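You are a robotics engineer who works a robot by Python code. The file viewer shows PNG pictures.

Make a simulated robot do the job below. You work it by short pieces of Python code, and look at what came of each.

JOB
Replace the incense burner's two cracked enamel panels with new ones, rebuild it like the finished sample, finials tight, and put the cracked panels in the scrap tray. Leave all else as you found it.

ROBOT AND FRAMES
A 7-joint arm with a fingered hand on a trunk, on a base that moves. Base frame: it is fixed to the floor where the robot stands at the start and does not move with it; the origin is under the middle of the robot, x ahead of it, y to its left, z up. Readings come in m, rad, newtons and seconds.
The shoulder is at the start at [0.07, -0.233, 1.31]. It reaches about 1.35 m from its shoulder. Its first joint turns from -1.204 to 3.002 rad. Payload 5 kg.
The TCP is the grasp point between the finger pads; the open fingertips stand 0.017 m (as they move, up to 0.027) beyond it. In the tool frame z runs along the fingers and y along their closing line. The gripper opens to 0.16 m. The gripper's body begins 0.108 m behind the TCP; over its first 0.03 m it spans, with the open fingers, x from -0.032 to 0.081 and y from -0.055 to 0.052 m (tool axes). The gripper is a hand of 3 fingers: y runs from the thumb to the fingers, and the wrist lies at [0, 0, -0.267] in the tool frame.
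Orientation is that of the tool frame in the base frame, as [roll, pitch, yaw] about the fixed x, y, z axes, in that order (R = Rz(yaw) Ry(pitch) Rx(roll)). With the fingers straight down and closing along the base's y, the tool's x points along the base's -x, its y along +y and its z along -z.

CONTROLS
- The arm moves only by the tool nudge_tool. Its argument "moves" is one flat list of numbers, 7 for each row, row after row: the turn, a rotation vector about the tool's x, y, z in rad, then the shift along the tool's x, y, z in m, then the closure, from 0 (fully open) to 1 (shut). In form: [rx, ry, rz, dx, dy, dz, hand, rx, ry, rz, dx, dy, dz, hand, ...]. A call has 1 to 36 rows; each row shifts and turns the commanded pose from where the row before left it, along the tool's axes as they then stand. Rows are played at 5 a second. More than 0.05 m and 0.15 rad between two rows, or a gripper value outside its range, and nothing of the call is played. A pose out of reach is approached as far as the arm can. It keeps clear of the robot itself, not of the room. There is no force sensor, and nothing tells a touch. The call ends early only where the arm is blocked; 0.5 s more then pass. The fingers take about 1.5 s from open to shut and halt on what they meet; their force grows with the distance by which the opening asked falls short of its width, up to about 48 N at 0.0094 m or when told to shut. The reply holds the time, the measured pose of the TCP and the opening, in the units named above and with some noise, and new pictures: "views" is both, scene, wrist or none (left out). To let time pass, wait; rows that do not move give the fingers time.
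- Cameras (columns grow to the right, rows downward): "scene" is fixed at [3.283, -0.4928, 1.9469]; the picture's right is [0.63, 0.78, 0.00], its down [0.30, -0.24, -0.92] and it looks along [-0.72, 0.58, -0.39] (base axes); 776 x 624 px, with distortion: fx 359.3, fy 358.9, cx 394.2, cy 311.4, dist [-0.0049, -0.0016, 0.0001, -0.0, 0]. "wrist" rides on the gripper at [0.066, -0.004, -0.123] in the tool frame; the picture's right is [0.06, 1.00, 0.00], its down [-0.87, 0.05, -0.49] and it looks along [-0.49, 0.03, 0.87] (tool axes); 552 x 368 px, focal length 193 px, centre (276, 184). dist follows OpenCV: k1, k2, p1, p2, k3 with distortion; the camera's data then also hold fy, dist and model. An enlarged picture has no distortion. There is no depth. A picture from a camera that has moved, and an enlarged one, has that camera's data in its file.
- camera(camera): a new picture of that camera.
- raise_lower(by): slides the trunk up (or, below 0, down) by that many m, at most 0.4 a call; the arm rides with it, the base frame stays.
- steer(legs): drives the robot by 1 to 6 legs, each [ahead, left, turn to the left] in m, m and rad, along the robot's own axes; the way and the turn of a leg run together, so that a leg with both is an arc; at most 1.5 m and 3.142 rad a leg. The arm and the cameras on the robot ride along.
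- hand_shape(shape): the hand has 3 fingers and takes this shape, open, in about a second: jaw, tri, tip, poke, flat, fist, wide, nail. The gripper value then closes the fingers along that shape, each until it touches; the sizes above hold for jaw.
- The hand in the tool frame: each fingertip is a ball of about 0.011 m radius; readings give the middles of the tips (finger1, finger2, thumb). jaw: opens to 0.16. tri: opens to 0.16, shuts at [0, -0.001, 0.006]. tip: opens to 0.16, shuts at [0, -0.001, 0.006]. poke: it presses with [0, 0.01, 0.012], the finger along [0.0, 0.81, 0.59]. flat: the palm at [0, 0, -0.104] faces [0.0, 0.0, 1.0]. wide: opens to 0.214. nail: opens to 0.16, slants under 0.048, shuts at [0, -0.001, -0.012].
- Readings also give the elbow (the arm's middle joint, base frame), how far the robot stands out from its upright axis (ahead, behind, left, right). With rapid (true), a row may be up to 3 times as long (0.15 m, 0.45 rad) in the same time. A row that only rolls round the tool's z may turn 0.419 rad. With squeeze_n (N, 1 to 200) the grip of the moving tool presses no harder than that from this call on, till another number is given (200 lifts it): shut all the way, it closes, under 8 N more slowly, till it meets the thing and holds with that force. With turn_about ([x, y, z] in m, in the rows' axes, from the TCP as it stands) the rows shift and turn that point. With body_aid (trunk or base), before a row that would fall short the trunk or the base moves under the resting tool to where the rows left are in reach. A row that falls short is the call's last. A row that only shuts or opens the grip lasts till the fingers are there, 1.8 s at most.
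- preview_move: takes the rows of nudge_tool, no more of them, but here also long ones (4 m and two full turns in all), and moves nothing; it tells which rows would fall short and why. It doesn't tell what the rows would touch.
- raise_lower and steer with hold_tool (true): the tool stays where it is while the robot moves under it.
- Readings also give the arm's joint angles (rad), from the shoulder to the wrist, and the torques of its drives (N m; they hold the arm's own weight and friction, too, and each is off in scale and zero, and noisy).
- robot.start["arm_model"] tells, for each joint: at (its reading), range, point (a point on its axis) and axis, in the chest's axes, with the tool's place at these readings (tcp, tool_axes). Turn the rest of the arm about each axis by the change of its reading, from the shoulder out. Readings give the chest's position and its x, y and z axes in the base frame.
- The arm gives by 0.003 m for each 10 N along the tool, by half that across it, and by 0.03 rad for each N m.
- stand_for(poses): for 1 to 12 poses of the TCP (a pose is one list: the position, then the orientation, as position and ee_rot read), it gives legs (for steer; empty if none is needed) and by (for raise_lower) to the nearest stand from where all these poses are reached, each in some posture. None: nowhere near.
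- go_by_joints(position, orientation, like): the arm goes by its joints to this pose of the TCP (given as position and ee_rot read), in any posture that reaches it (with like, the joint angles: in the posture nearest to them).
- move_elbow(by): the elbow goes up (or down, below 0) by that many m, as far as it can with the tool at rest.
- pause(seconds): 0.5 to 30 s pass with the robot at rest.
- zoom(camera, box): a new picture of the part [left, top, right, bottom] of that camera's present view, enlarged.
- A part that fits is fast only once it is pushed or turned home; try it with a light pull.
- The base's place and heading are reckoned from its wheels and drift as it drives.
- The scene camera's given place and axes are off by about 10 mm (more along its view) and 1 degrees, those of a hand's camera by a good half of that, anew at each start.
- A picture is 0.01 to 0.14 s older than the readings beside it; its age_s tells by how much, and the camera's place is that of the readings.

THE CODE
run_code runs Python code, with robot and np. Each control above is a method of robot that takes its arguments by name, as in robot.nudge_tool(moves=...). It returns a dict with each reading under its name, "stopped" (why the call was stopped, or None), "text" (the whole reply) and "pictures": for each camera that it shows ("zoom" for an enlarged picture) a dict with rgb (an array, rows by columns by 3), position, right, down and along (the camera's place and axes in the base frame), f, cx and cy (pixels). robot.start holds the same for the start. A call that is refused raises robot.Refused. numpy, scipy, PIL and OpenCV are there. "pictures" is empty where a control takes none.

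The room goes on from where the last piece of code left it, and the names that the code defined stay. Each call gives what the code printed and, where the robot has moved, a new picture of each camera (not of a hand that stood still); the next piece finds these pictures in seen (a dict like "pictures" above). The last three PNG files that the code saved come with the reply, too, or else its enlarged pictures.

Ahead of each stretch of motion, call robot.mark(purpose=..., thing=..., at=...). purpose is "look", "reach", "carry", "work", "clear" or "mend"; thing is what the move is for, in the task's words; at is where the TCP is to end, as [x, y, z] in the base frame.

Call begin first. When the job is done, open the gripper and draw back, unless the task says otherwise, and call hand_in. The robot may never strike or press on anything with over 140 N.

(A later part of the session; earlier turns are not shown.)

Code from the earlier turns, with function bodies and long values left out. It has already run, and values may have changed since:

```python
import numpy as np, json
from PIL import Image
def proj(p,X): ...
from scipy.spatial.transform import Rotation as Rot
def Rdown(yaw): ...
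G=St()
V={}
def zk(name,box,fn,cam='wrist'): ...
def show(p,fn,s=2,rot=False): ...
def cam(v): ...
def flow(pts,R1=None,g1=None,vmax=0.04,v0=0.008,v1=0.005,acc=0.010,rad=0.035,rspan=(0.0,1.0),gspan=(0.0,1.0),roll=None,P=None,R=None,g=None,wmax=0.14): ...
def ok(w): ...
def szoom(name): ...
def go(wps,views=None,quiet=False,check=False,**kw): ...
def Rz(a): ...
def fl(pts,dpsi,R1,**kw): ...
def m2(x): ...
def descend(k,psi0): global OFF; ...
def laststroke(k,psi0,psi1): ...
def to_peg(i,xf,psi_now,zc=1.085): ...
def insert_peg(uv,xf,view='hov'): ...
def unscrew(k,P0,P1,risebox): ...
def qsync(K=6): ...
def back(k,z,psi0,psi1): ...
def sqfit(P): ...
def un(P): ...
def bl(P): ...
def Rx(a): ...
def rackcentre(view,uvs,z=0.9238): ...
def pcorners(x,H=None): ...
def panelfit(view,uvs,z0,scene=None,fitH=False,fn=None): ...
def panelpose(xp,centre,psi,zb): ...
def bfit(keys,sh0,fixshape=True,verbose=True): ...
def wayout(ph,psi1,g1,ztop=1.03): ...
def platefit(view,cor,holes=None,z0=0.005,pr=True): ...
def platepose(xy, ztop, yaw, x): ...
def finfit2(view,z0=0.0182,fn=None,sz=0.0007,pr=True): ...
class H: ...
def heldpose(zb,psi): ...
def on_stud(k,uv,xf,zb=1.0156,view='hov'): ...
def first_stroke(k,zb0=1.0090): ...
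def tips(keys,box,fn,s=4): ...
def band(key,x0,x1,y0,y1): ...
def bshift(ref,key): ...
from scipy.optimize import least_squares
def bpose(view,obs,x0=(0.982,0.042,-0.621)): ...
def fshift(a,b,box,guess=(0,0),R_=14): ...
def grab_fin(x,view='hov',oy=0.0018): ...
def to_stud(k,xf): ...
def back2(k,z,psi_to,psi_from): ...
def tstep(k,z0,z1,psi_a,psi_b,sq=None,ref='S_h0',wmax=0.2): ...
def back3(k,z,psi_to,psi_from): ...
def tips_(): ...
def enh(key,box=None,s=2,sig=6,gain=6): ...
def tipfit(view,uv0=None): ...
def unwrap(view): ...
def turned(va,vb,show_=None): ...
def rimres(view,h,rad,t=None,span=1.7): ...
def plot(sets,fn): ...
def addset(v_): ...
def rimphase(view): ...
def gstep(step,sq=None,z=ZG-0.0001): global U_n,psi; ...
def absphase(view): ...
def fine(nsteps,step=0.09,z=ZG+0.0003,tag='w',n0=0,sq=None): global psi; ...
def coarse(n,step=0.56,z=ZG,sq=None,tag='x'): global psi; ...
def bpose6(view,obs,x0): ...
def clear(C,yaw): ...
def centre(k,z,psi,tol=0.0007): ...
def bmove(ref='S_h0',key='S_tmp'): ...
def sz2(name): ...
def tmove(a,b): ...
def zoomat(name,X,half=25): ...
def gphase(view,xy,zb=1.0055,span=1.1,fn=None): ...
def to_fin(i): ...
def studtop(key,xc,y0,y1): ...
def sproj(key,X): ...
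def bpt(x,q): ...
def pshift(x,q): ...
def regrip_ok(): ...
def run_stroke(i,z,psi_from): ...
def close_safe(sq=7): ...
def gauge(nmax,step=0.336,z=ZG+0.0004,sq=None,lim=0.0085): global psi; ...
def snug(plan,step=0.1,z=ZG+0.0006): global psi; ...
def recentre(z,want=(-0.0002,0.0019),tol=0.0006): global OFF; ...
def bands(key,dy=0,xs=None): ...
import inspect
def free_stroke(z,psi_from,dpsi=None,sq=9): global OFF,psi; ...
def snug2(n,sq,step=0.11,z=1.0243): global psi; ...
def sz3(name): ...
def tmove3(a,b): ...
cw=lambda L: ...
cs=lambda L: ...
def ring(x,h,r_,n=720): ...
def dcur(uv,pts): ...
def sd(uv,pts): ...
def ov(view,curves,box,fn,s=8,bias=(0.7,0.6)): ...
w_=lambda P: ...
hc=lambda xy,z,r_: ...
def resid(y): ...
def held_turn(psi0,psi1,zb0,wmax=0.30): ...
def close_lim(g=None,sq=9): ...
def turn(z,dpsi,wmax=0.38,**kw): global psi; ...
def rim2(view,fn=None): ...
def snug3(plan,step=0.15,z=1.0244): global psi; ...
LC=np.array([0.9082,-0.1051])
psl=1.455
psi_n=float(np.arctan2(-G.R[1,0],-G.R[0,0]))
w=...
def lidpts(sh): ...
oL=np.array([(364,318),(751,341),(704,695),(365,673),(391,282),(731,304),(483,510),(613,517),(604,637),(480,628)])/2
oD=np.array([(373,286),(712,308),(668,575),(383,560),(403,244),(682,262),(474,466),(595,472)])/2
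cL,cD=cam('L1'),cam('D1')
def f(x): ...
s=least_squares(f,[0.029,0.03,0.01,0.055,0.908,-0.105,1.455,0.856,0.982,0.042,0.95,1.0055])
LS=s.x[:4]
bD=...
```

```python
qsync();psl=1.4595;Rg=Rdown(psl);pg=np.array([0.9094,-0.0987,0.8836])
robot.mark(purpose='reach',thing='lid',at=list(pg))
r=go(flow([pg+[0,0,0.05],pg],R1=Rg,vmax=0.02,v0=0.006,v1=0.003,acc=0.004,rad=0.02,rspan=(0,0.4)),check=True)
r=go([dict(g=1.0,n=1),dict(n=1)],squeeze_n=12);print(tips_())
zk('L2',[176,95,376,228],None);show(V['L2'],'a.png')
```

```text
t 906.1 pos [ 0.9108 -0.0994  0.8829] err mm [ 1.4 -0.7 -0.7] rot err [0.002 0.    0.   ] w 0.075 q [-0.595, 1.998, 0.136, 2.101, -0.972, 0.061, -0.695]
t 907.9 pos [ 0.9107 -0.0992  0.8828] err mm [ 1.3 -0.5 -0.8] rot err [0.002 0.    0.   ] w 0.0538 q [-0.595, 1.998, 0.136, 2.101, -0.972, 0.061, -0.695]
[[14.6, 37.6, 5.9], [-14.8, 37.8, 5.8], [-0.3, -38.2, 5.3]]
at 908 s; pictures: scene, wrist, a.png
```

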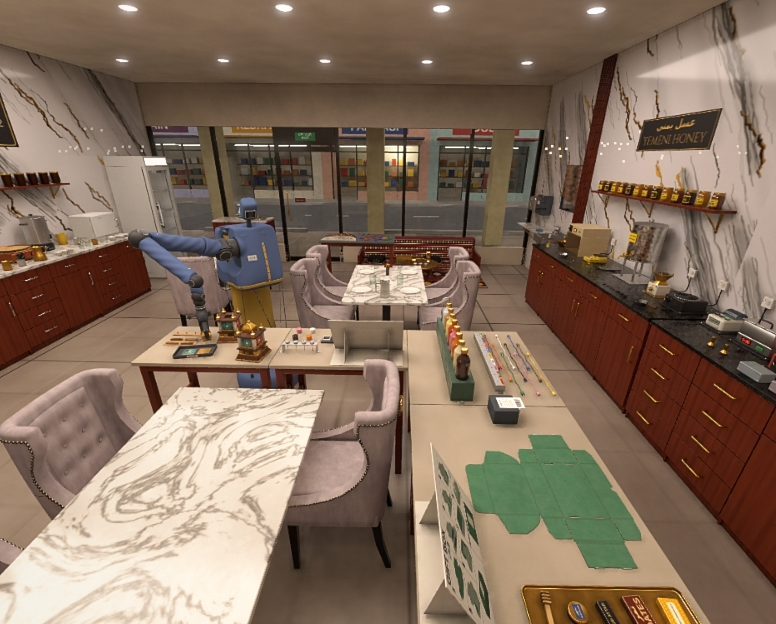

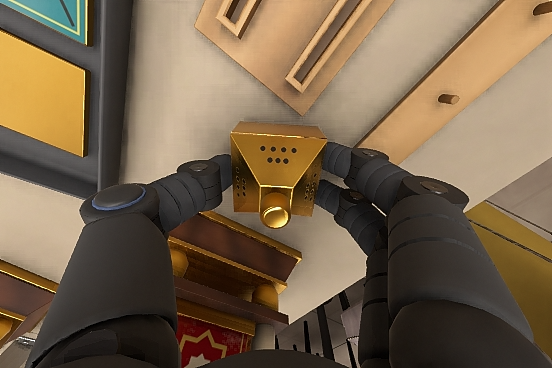

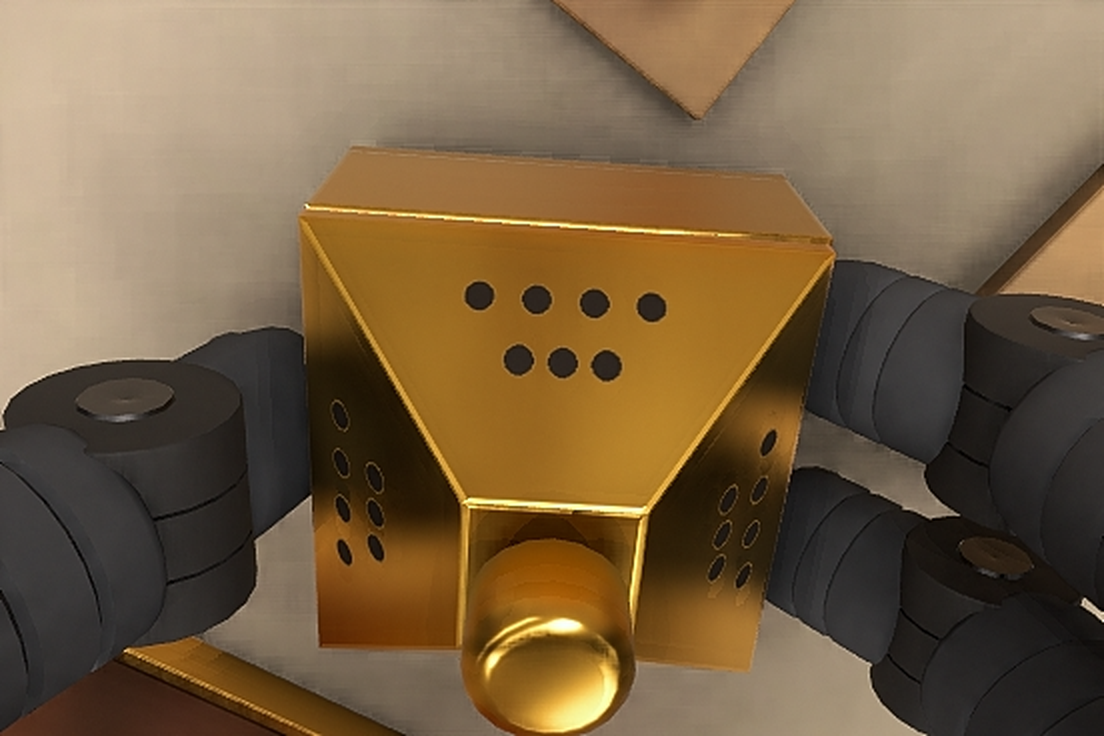

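```python
qsync();BC=np.array([0.9903,0.0376]);psb=-0.6066+np.pi/2;Rb=Rdown(psb)
robot.mark(purpose='carry',thing='lid',at=[BC[0],BC[1],1.034])
w=flow([[G.P[0],G.P[1],1.112],[BC[0],BC[1],1.112],[BC[0],BC[1],1.052]],R1=Rb,rad=[0.05,0.018],rspan=(0.35,0.82),vmax=0.034,v0=0.005,v1=0.004,acc=0.006)+[dict(n=1)]
for a in w[:-1]: print(a['p'].round(3),round(np.arctan2(-a['R'][1,0],-a['R'][0,0]),2))
r=go(w,check=True);print(tips_())
zk('L3',[130,60,430,260],None);show(V['L3'],'a.png');szoom('S_v4');show(V['S_v4'],'b.png');zk('L4',[176,95,376,228],None);show(V['L4'],'c.png')
```

```text
[ 0.91  -0.098  0.891] 1.46
[ 0.91  -0.098  0.905] 1.46
[ 0.91  -0.098  0.924] 1.46
[ 0.91  -0.098  0.949] 1.46
[ 0.91  -0.098  0.98 ] 1.46
[ 0.91  -0.098  1.013] 1.46
[ 0.91  -0.098  1.047] 1.42
[ 0.911 -0.097  1.08 ] 1.34
[ 0.92  -0.08   1.106] 1.25
[ 0.937 -0.053  1.112] 1.17
[ 0.954 -0.024  1.112] 1.09
[0.971 0.005 1.112] 1.0
[0.986 0.03  1.11 ] 0.96
[0.99  0.038 1.09 ] 0.96
[0.99  0.038 1.071] 0.96
[0.99  0.038 1.059] 0.96
[0.99  0.038 1.052] 0.96
t 911.8 pos [0.9887 0.0368 1.0527] err mm [-1.6 -0.8  0.7] rot err [0.003 0.    0.   ] w 0.0538 q [-0.578, 2.274, 0.419, 2.108, -1.033, 0.347, 0.07]
[[14.6, 37.6, 5.9], [-14.8, 37.8, 5.8], [0.0, -38.1, 3.7]]
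at 912 s; pictures: scene, wrist, a.png, b.png, c.png
```

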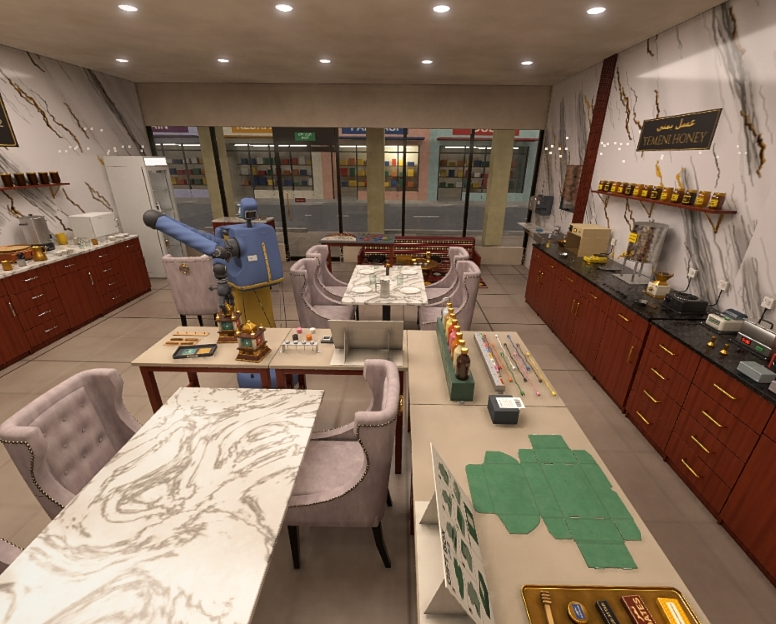

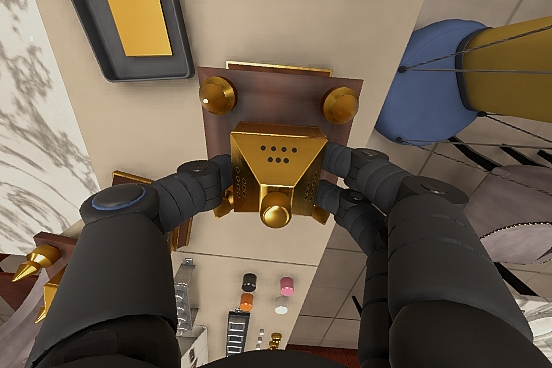

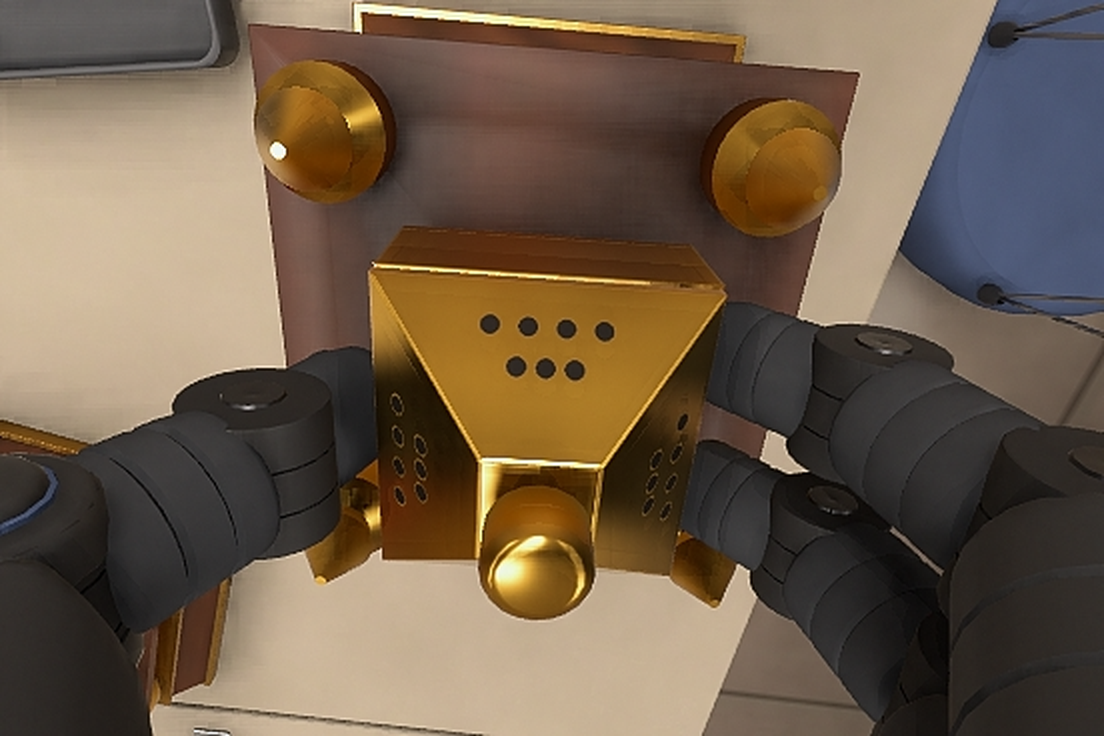

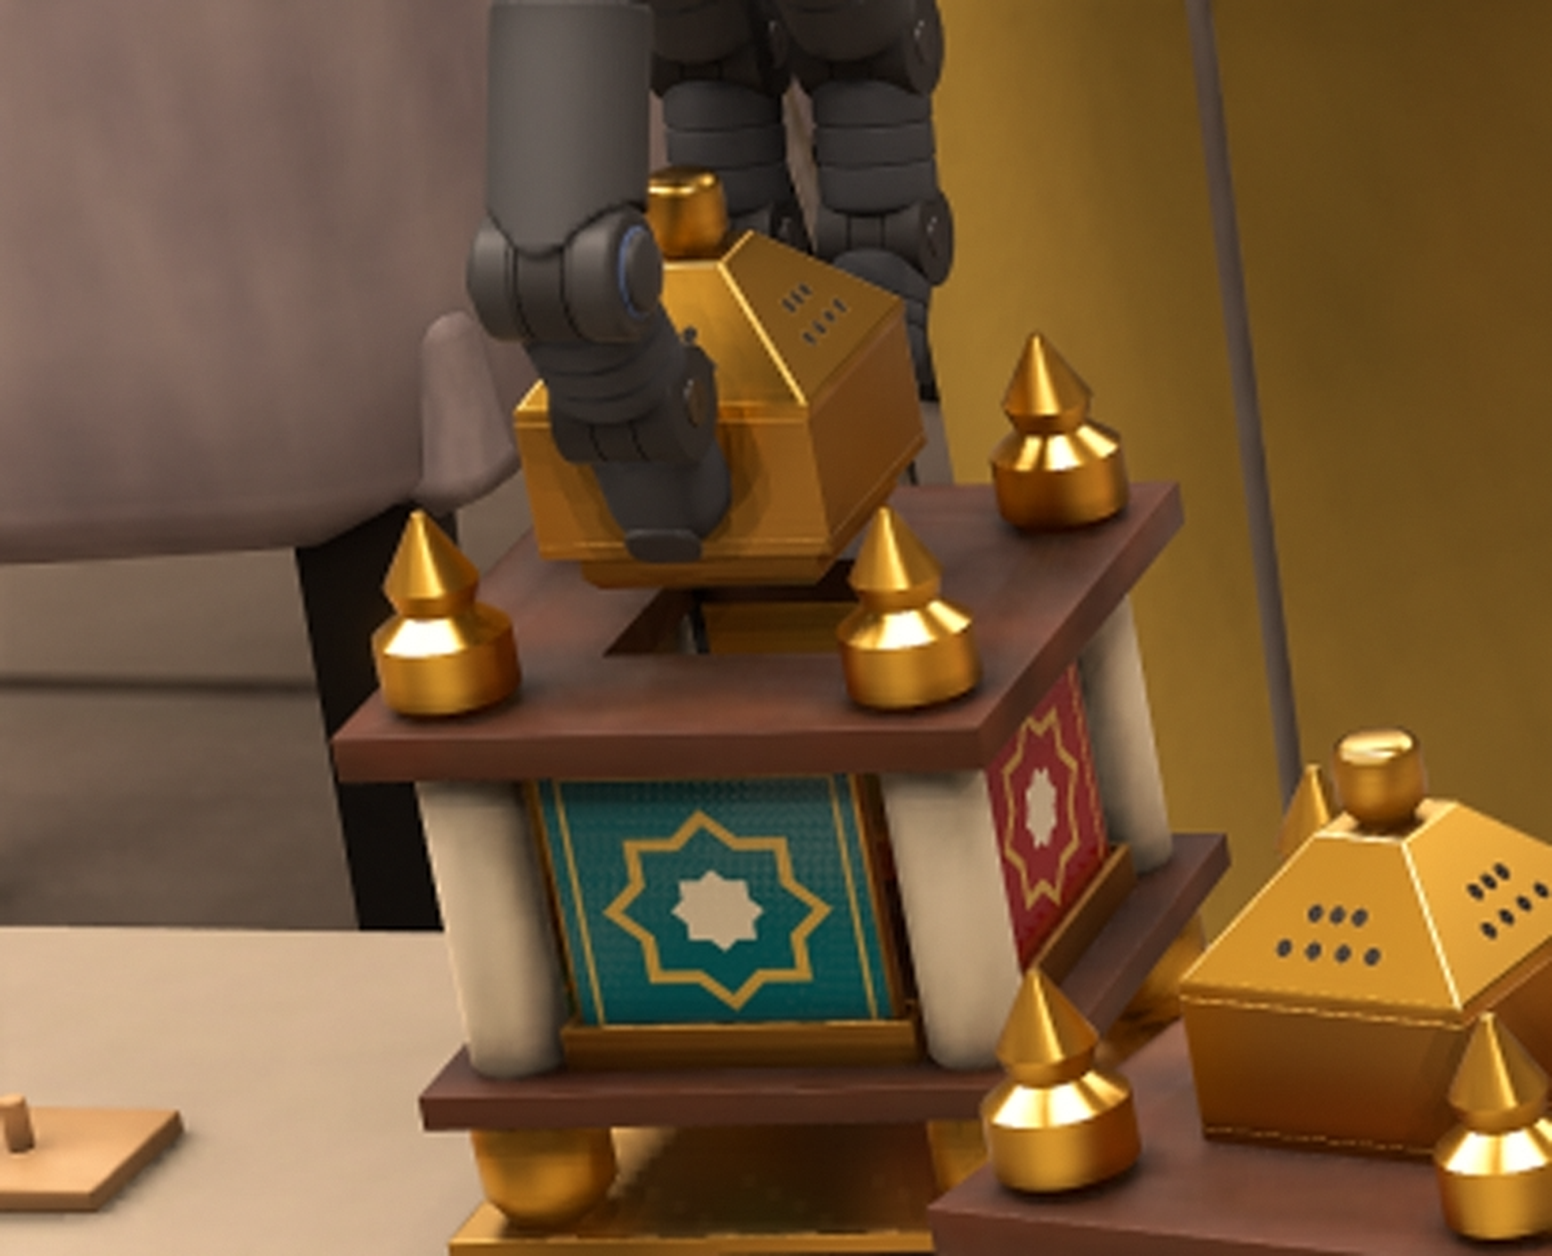

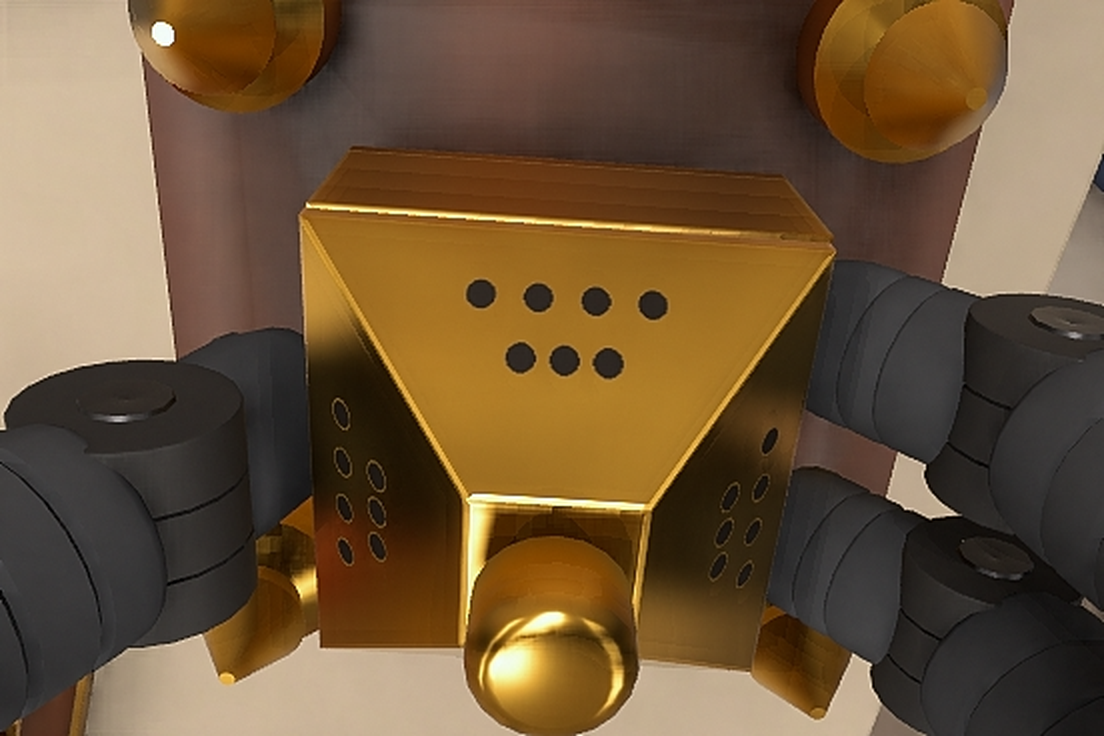

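```python
def lidfit(view,o,x0,ztl=None):
    c=cam(view);L_=lidpts(LS)[:len(o)]
    def f(x): return np.r_[(proj(c,x[:3]+L_@(Rot.from_rotvec([x[4],x[5],0]).as_matrix()@Rdown(x[3])).T)-np.array(o)/2).ravel(),x[4:6]/0.02]
    s=least_squares(f,[*x0,0,0]);print('lid',s.x.round(4),'rms',np.sqrt(np.mean(s.fun**2)).round(2));return s.x
l3=lidfit('L3',[(370,267),(727,289),(671,576),(382,559),(404,226),(692,244),(478,459),(606,466)],[0.99,0.038,1.025,0.96])
b3,F3=bpose('L3',[('PM',.046,1.0478,(278,150)),('MM',.046,1.0478,(819,193)),('PP',.046,1.0478,(320,580)),('MP',.046,1.0478,(714,602)),('PM',.064,1.0055,(249,24)),('MM',.064,1.0055,(859,73))],x0=(0.99,0.04,-0.6))
lD=lidfit('D1',oD*2,[0.98,0.04,1.005,0.95]);print('D1 lid-burner',((lD[:2]-bD[:2])*1000).round(1),round(lD[3]-bD[2]-np.pi/2,3),round((lD[2]-1.0055-bD[3])*1000,1))
print('now lid-burner',((l3[:2]-b3[:2])*1000).round(1),round(l3[3]-b3[2]-np.pi/2,3),round((l3[2]-1.0055-b3[3])*1000,1),cam('L3')['tool'][1],G.P)
sc=cam('S_v4');Rl=Rot.from_rotvec([l3[4],l3[5],0]).as_matrix()@Rdown(l3[3])
sq_=lambda a,h:np.array([(a,-a,h),(a,a,h),(-a,a,h),(-a,-a,h),(a,-a,h)])
cur=[l3[:3]+sq_(LS[0],h)@Rl.T for h in (0,-LS[1])]+[l3[:3]+sq_(0.0235,0.0055)@Rl.T,np.array([*b3[:2],1.0055])+sq_(0.0245,0)@Rdown(b3[2]).T]
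ov('S_v4',cur,(240,170,480,350),'a.png',s=5)
```

```text
lid [ 0.9888  0.0367  1.0289  0.9634  0.004  -0.0018] rms 0.7
burner [ 0.9903  0.0373 -0.6144  0.    ] rms 0.57
lid [ 0.9828  0.043   1.0052  0.9542  0.0097 -0.0047] rms 0.79
D1 lid-burner [0.2 1.4] 0.003 -0.5
now lid-burner [-1.5 -0.6] 0.007 23.4 [0.9898 0.0372 1.0529] [0.9903 0.0376 1.052 ]
at 912 s; pictures: a.png
```

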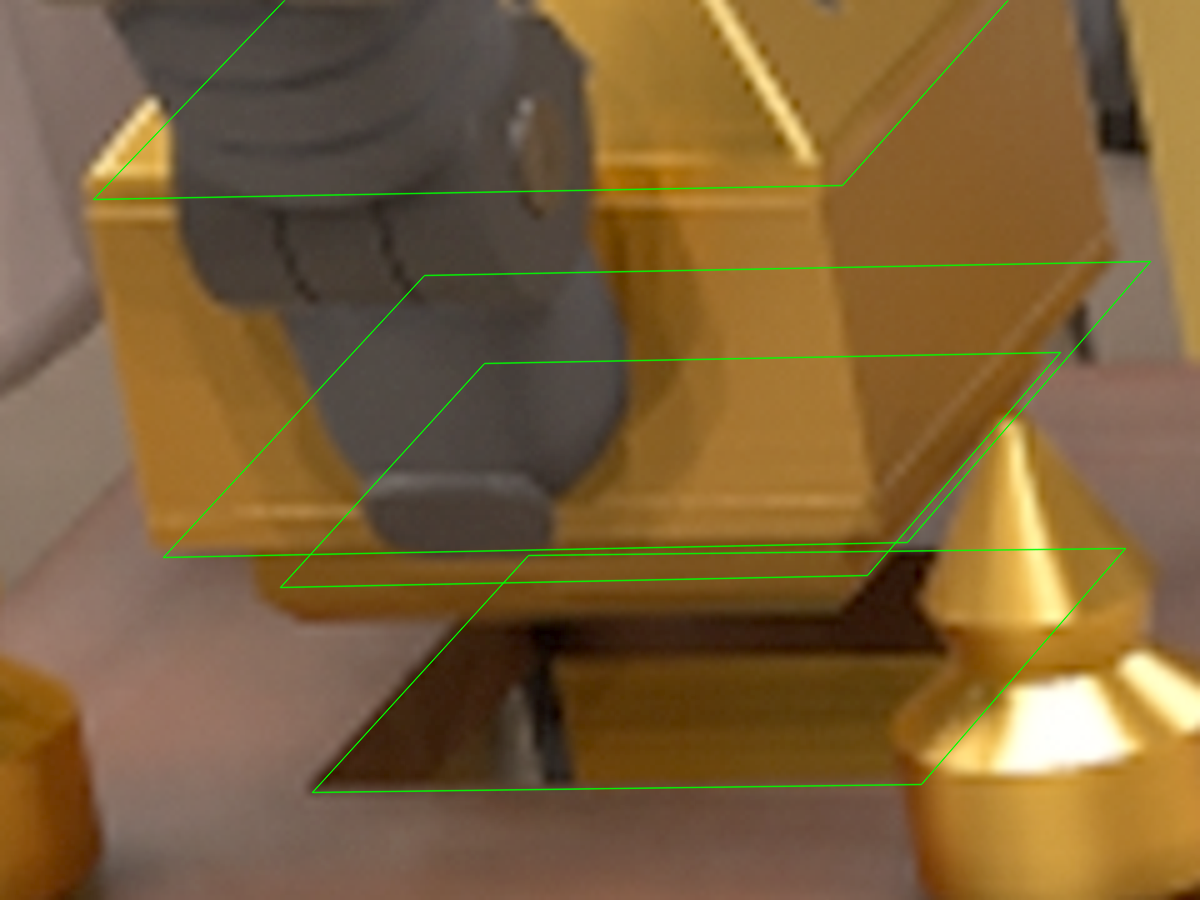

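```python
qsync();pl=np.array([G.P[0]+0.0017,G.P[1]+0.0020,1.0283]);Rl_=Rz(-0.004)@G.R
robot.mark(purpose='carry',thing='lid',at=list(pl))
r=go(flow([pl+[0,0,0.018],pl],R1=Rl_,vmax=0.005,v0=0.003,v1=0.0015,acc=0.0015,rad=0.003,rspan=(0,0.3))+[dict(n=1)],check=True);print(tips_(),r['joint torques'])
zk('L5',[130,60,430,260],None);show(V['L5'],'a.png');szoom('S_v5');show(V['S_v5'],'b.png');print(bmove('S_v4','S_v5'))
```

```text
t 913.3 pos [0.992  0.04   1.0297] err mm [0.2 0.5 1.4] rot err [ 0.002  0.002 -0.   ] w 0.0512 q [-0.621, 2.278, 0.417, 2.105, -1.005, 0.314, 0.086]
[[14.9, 37.3, 6.1], [-14.3, 37.3, 6.2], [-0.5, -35.4, 4.2]] [34.25, 24.77, 15.1, -5.3, 0.19, -0.28, 0.08]
(np.float64(0.0282842712474619), [(-0.01, -0.0), (-0.01, 0.0), (-0.02, -0.02)])
at 913 s; pictures: scene, wrist, a.png, b.png
```

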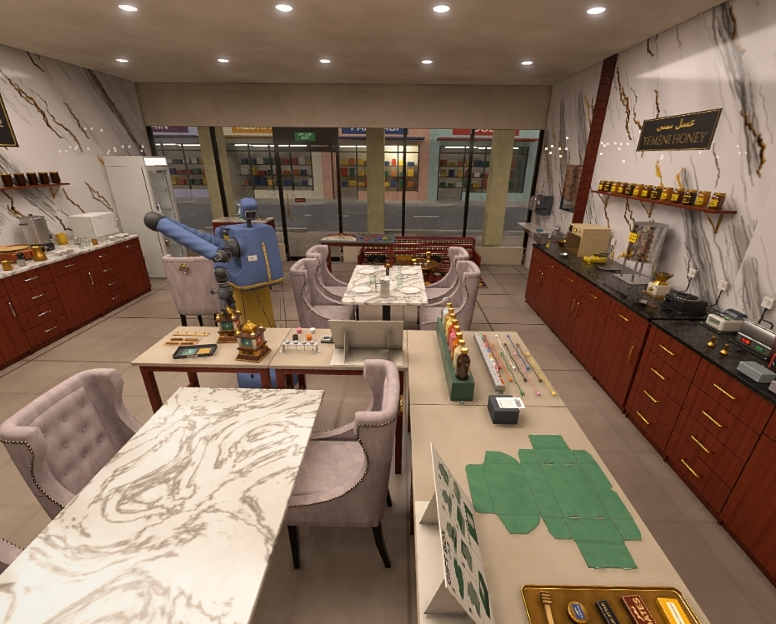

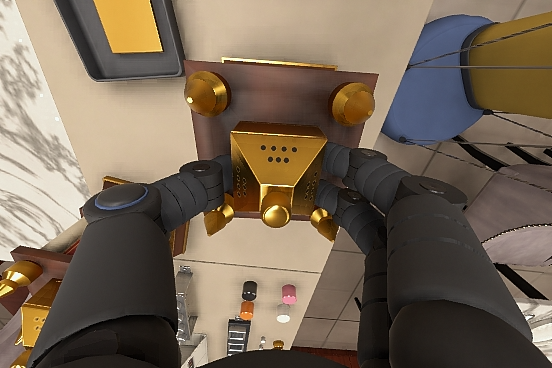

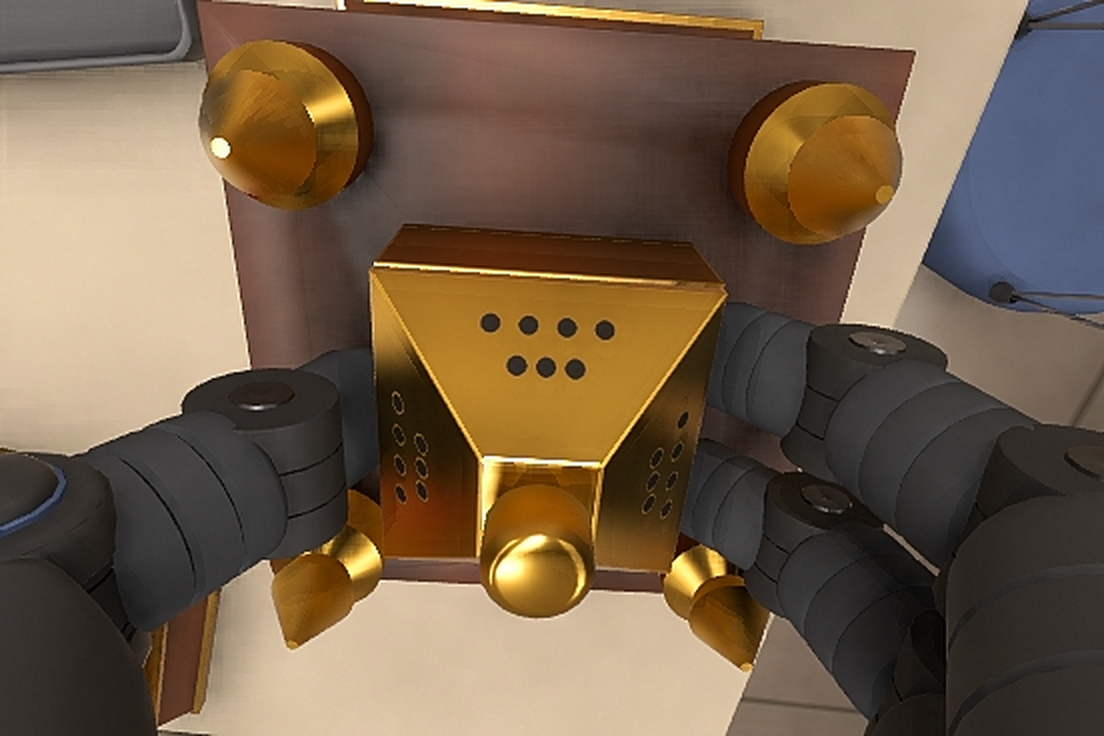

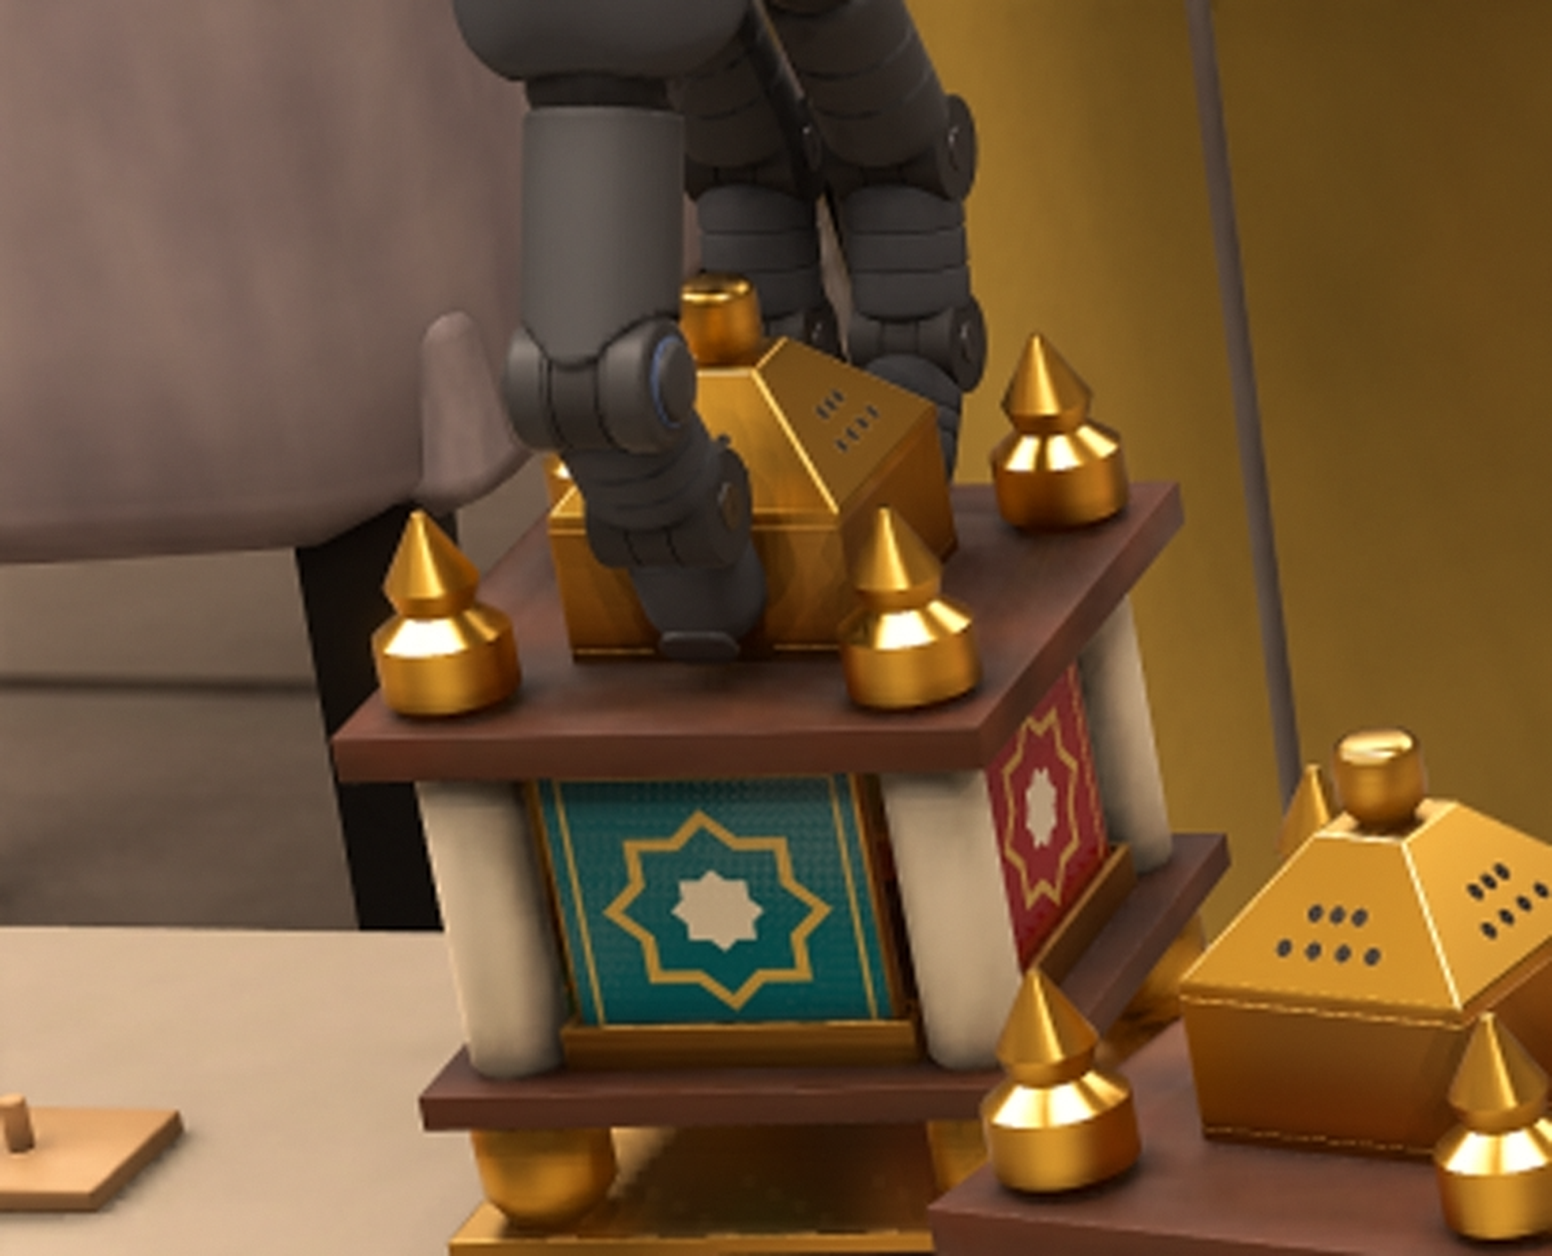

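```python
l5=lidfit('L5',[(370,266),(727,288),(671,574),(383,557),(404,224),(692,243),(479,458),(606,465)],[0.99,0.038,1.005,0.96])
b5,F5=bpose('L5',[('PM',.046,1.0478,(220,147)),('MM',.046,1.0478,(884,194)),('PP',.046,1.0478,(291,645)),('MP',.046,1.0478,(746,667)),('MM',.064,1.0055,(915,51)),('PM',.064,1.0055,(196,0))],x0=(0.99,0.04,-0.6))
print('now lid-burner',((l5[:2]-b5[:2])*1000).round(1),round(l5[3]-b5[2]-np.pi/2,3),round((l5[2]-1.0055-b5[3])*1000,1))
print([ (q,V[q]['rgb'].shape) for q in list(V)[:40]])
```

```text
lid [ 0.9907  0.0389  1.005   0.9563 -0.0006  0.0005] rms 0.64
burner [ 0.9901  0.0372 -0.6125  0.0002] rms 0.59
now lid-burner [0.6 1.7] -0.002 -0.7
[('A', (368, 552, 3)), ('A1', (368, 552, 3)), ('A2', (368, 552, 3)), ('A3', (368, 552, 3)), ('A4', (368, 552, 3)), ('A5', (368, 552, 3)), ('B', (368, 552, 3)), ('B1', (368, 552, 3)), ('B2', (368, 552, 3)), ('B3', (368, 552, 3)), ('S_f', (628, 776, 3)), ('S_b', (628, 776, 3)), ('Bb1', (368, 552, 3)), ('C', (368, 552, 3)), ('C1', (368, 552, 3)), ('S_c', (628, 776, 3)), ('D', (368, 552, 3)), ('D1', (368, 552, 3)), ('S_d', (628, 776, 3)), ('S_e', (628, 776, 3)), ('E', (368, 552, 3)), ('S_g', (628, 776, 3)), ('E1', (368, 552, 3)), ('F', (368, 552, 3)), ('F1', (368, 552, 3)), ('F2', (368, 552, 3)), ('F3', (368, 552, 3)), ('F4', (368, 552, 3)), ('S_h', (628, 776, 3)), ('G', (368, 552, 3)), ('G1', (368, 552, 3)), ('S_i', (628, 776, 3)), ('G2', (368, 552, 3)), ('H', (368, 552, 3)), ('S_j', (628, 776, 3)), ('H1', (368, 552, 3)), ('H2', (368, 552, 3)), ('S_k', (628, 776, 3)), ('I', (368, 552, 3)), ('I1', (368, 552, 3))]
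at 913 s; pictures: none, as the robot has not moved
```

```python
pe_=np.array([0.80,0.0,1.17]);robot.mark(purpose='clear',thing='lid',at=list(pe_))
go([dict(g=0.56,n=1)],quiet=True);qsync();print(tips_())
w=flow([[G.P[0],G.P[1],1.155],pe_],g1=0.0,rad=0.04,gspan=(0.36,0.9),vmax=0.032,v0=0.005,v1=0.005,acc=0.006)
for a in w: print(a['p'].round(3),round(a['g'],2))
r=go(w+[dict(n=1)],check=True);print(tips_())
szoom('S_end');show(V['S_end'],'a.png')
V['S_w']=robot.zoom(camera='scene',box=[150,285,290,380])['pictures']['zoom'];show(V['S_w'],'b.png')
r=robot.camera(camera='wrist');Image.fromarray(r['pictures']['wrist']['rgb']).resize((1104,736),Image.LANCZOS).save('c.png')
```

```text
[[15.2, 44.4, 6.4], [-14.7, 45.1, 5.8], [0.6, -46.9, 5.4]]
[0.992 0.039 1.036] 0.56
[0.992 0.039 1.049] 0.56
[0.992 0.039 1.068] 0.56
[0.992 0.039 1.092] 0.56
[0.991 0.039 1.121] 0.56
[0.979 0.037 1.148] 0.52
[0.951 0.031 1.158] 0.41
[0.921 0.025 1.161] 0.31
[0.891 0.019 1.163] 0.21
[0.862 0.013 1.165] 0.11
[0.838 0.008 1.167] 0.03
[0.82  0.004 1.168] 0.0
[0.807 0.002 1.169] 0.0
[0.8  0.   1.17] 0.0
t 918.0 pos [ 0.7997 -0.0001  1.168 ] err mm [-0.3 -0.1 -2. ] rot err [ 0.002  0.003 -0.003] w 0.1598 q [0.08, 2.185, 0.115, 2.428, -1.192, 0.531, 0.068]
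[[14.7, 91.1, 7.3], [-15.1, 91.2, 6.4], [0.2, -91.9, 4.9]]
at 918 s; pictures: scene, wrist, a.png, b.png, c.png
```

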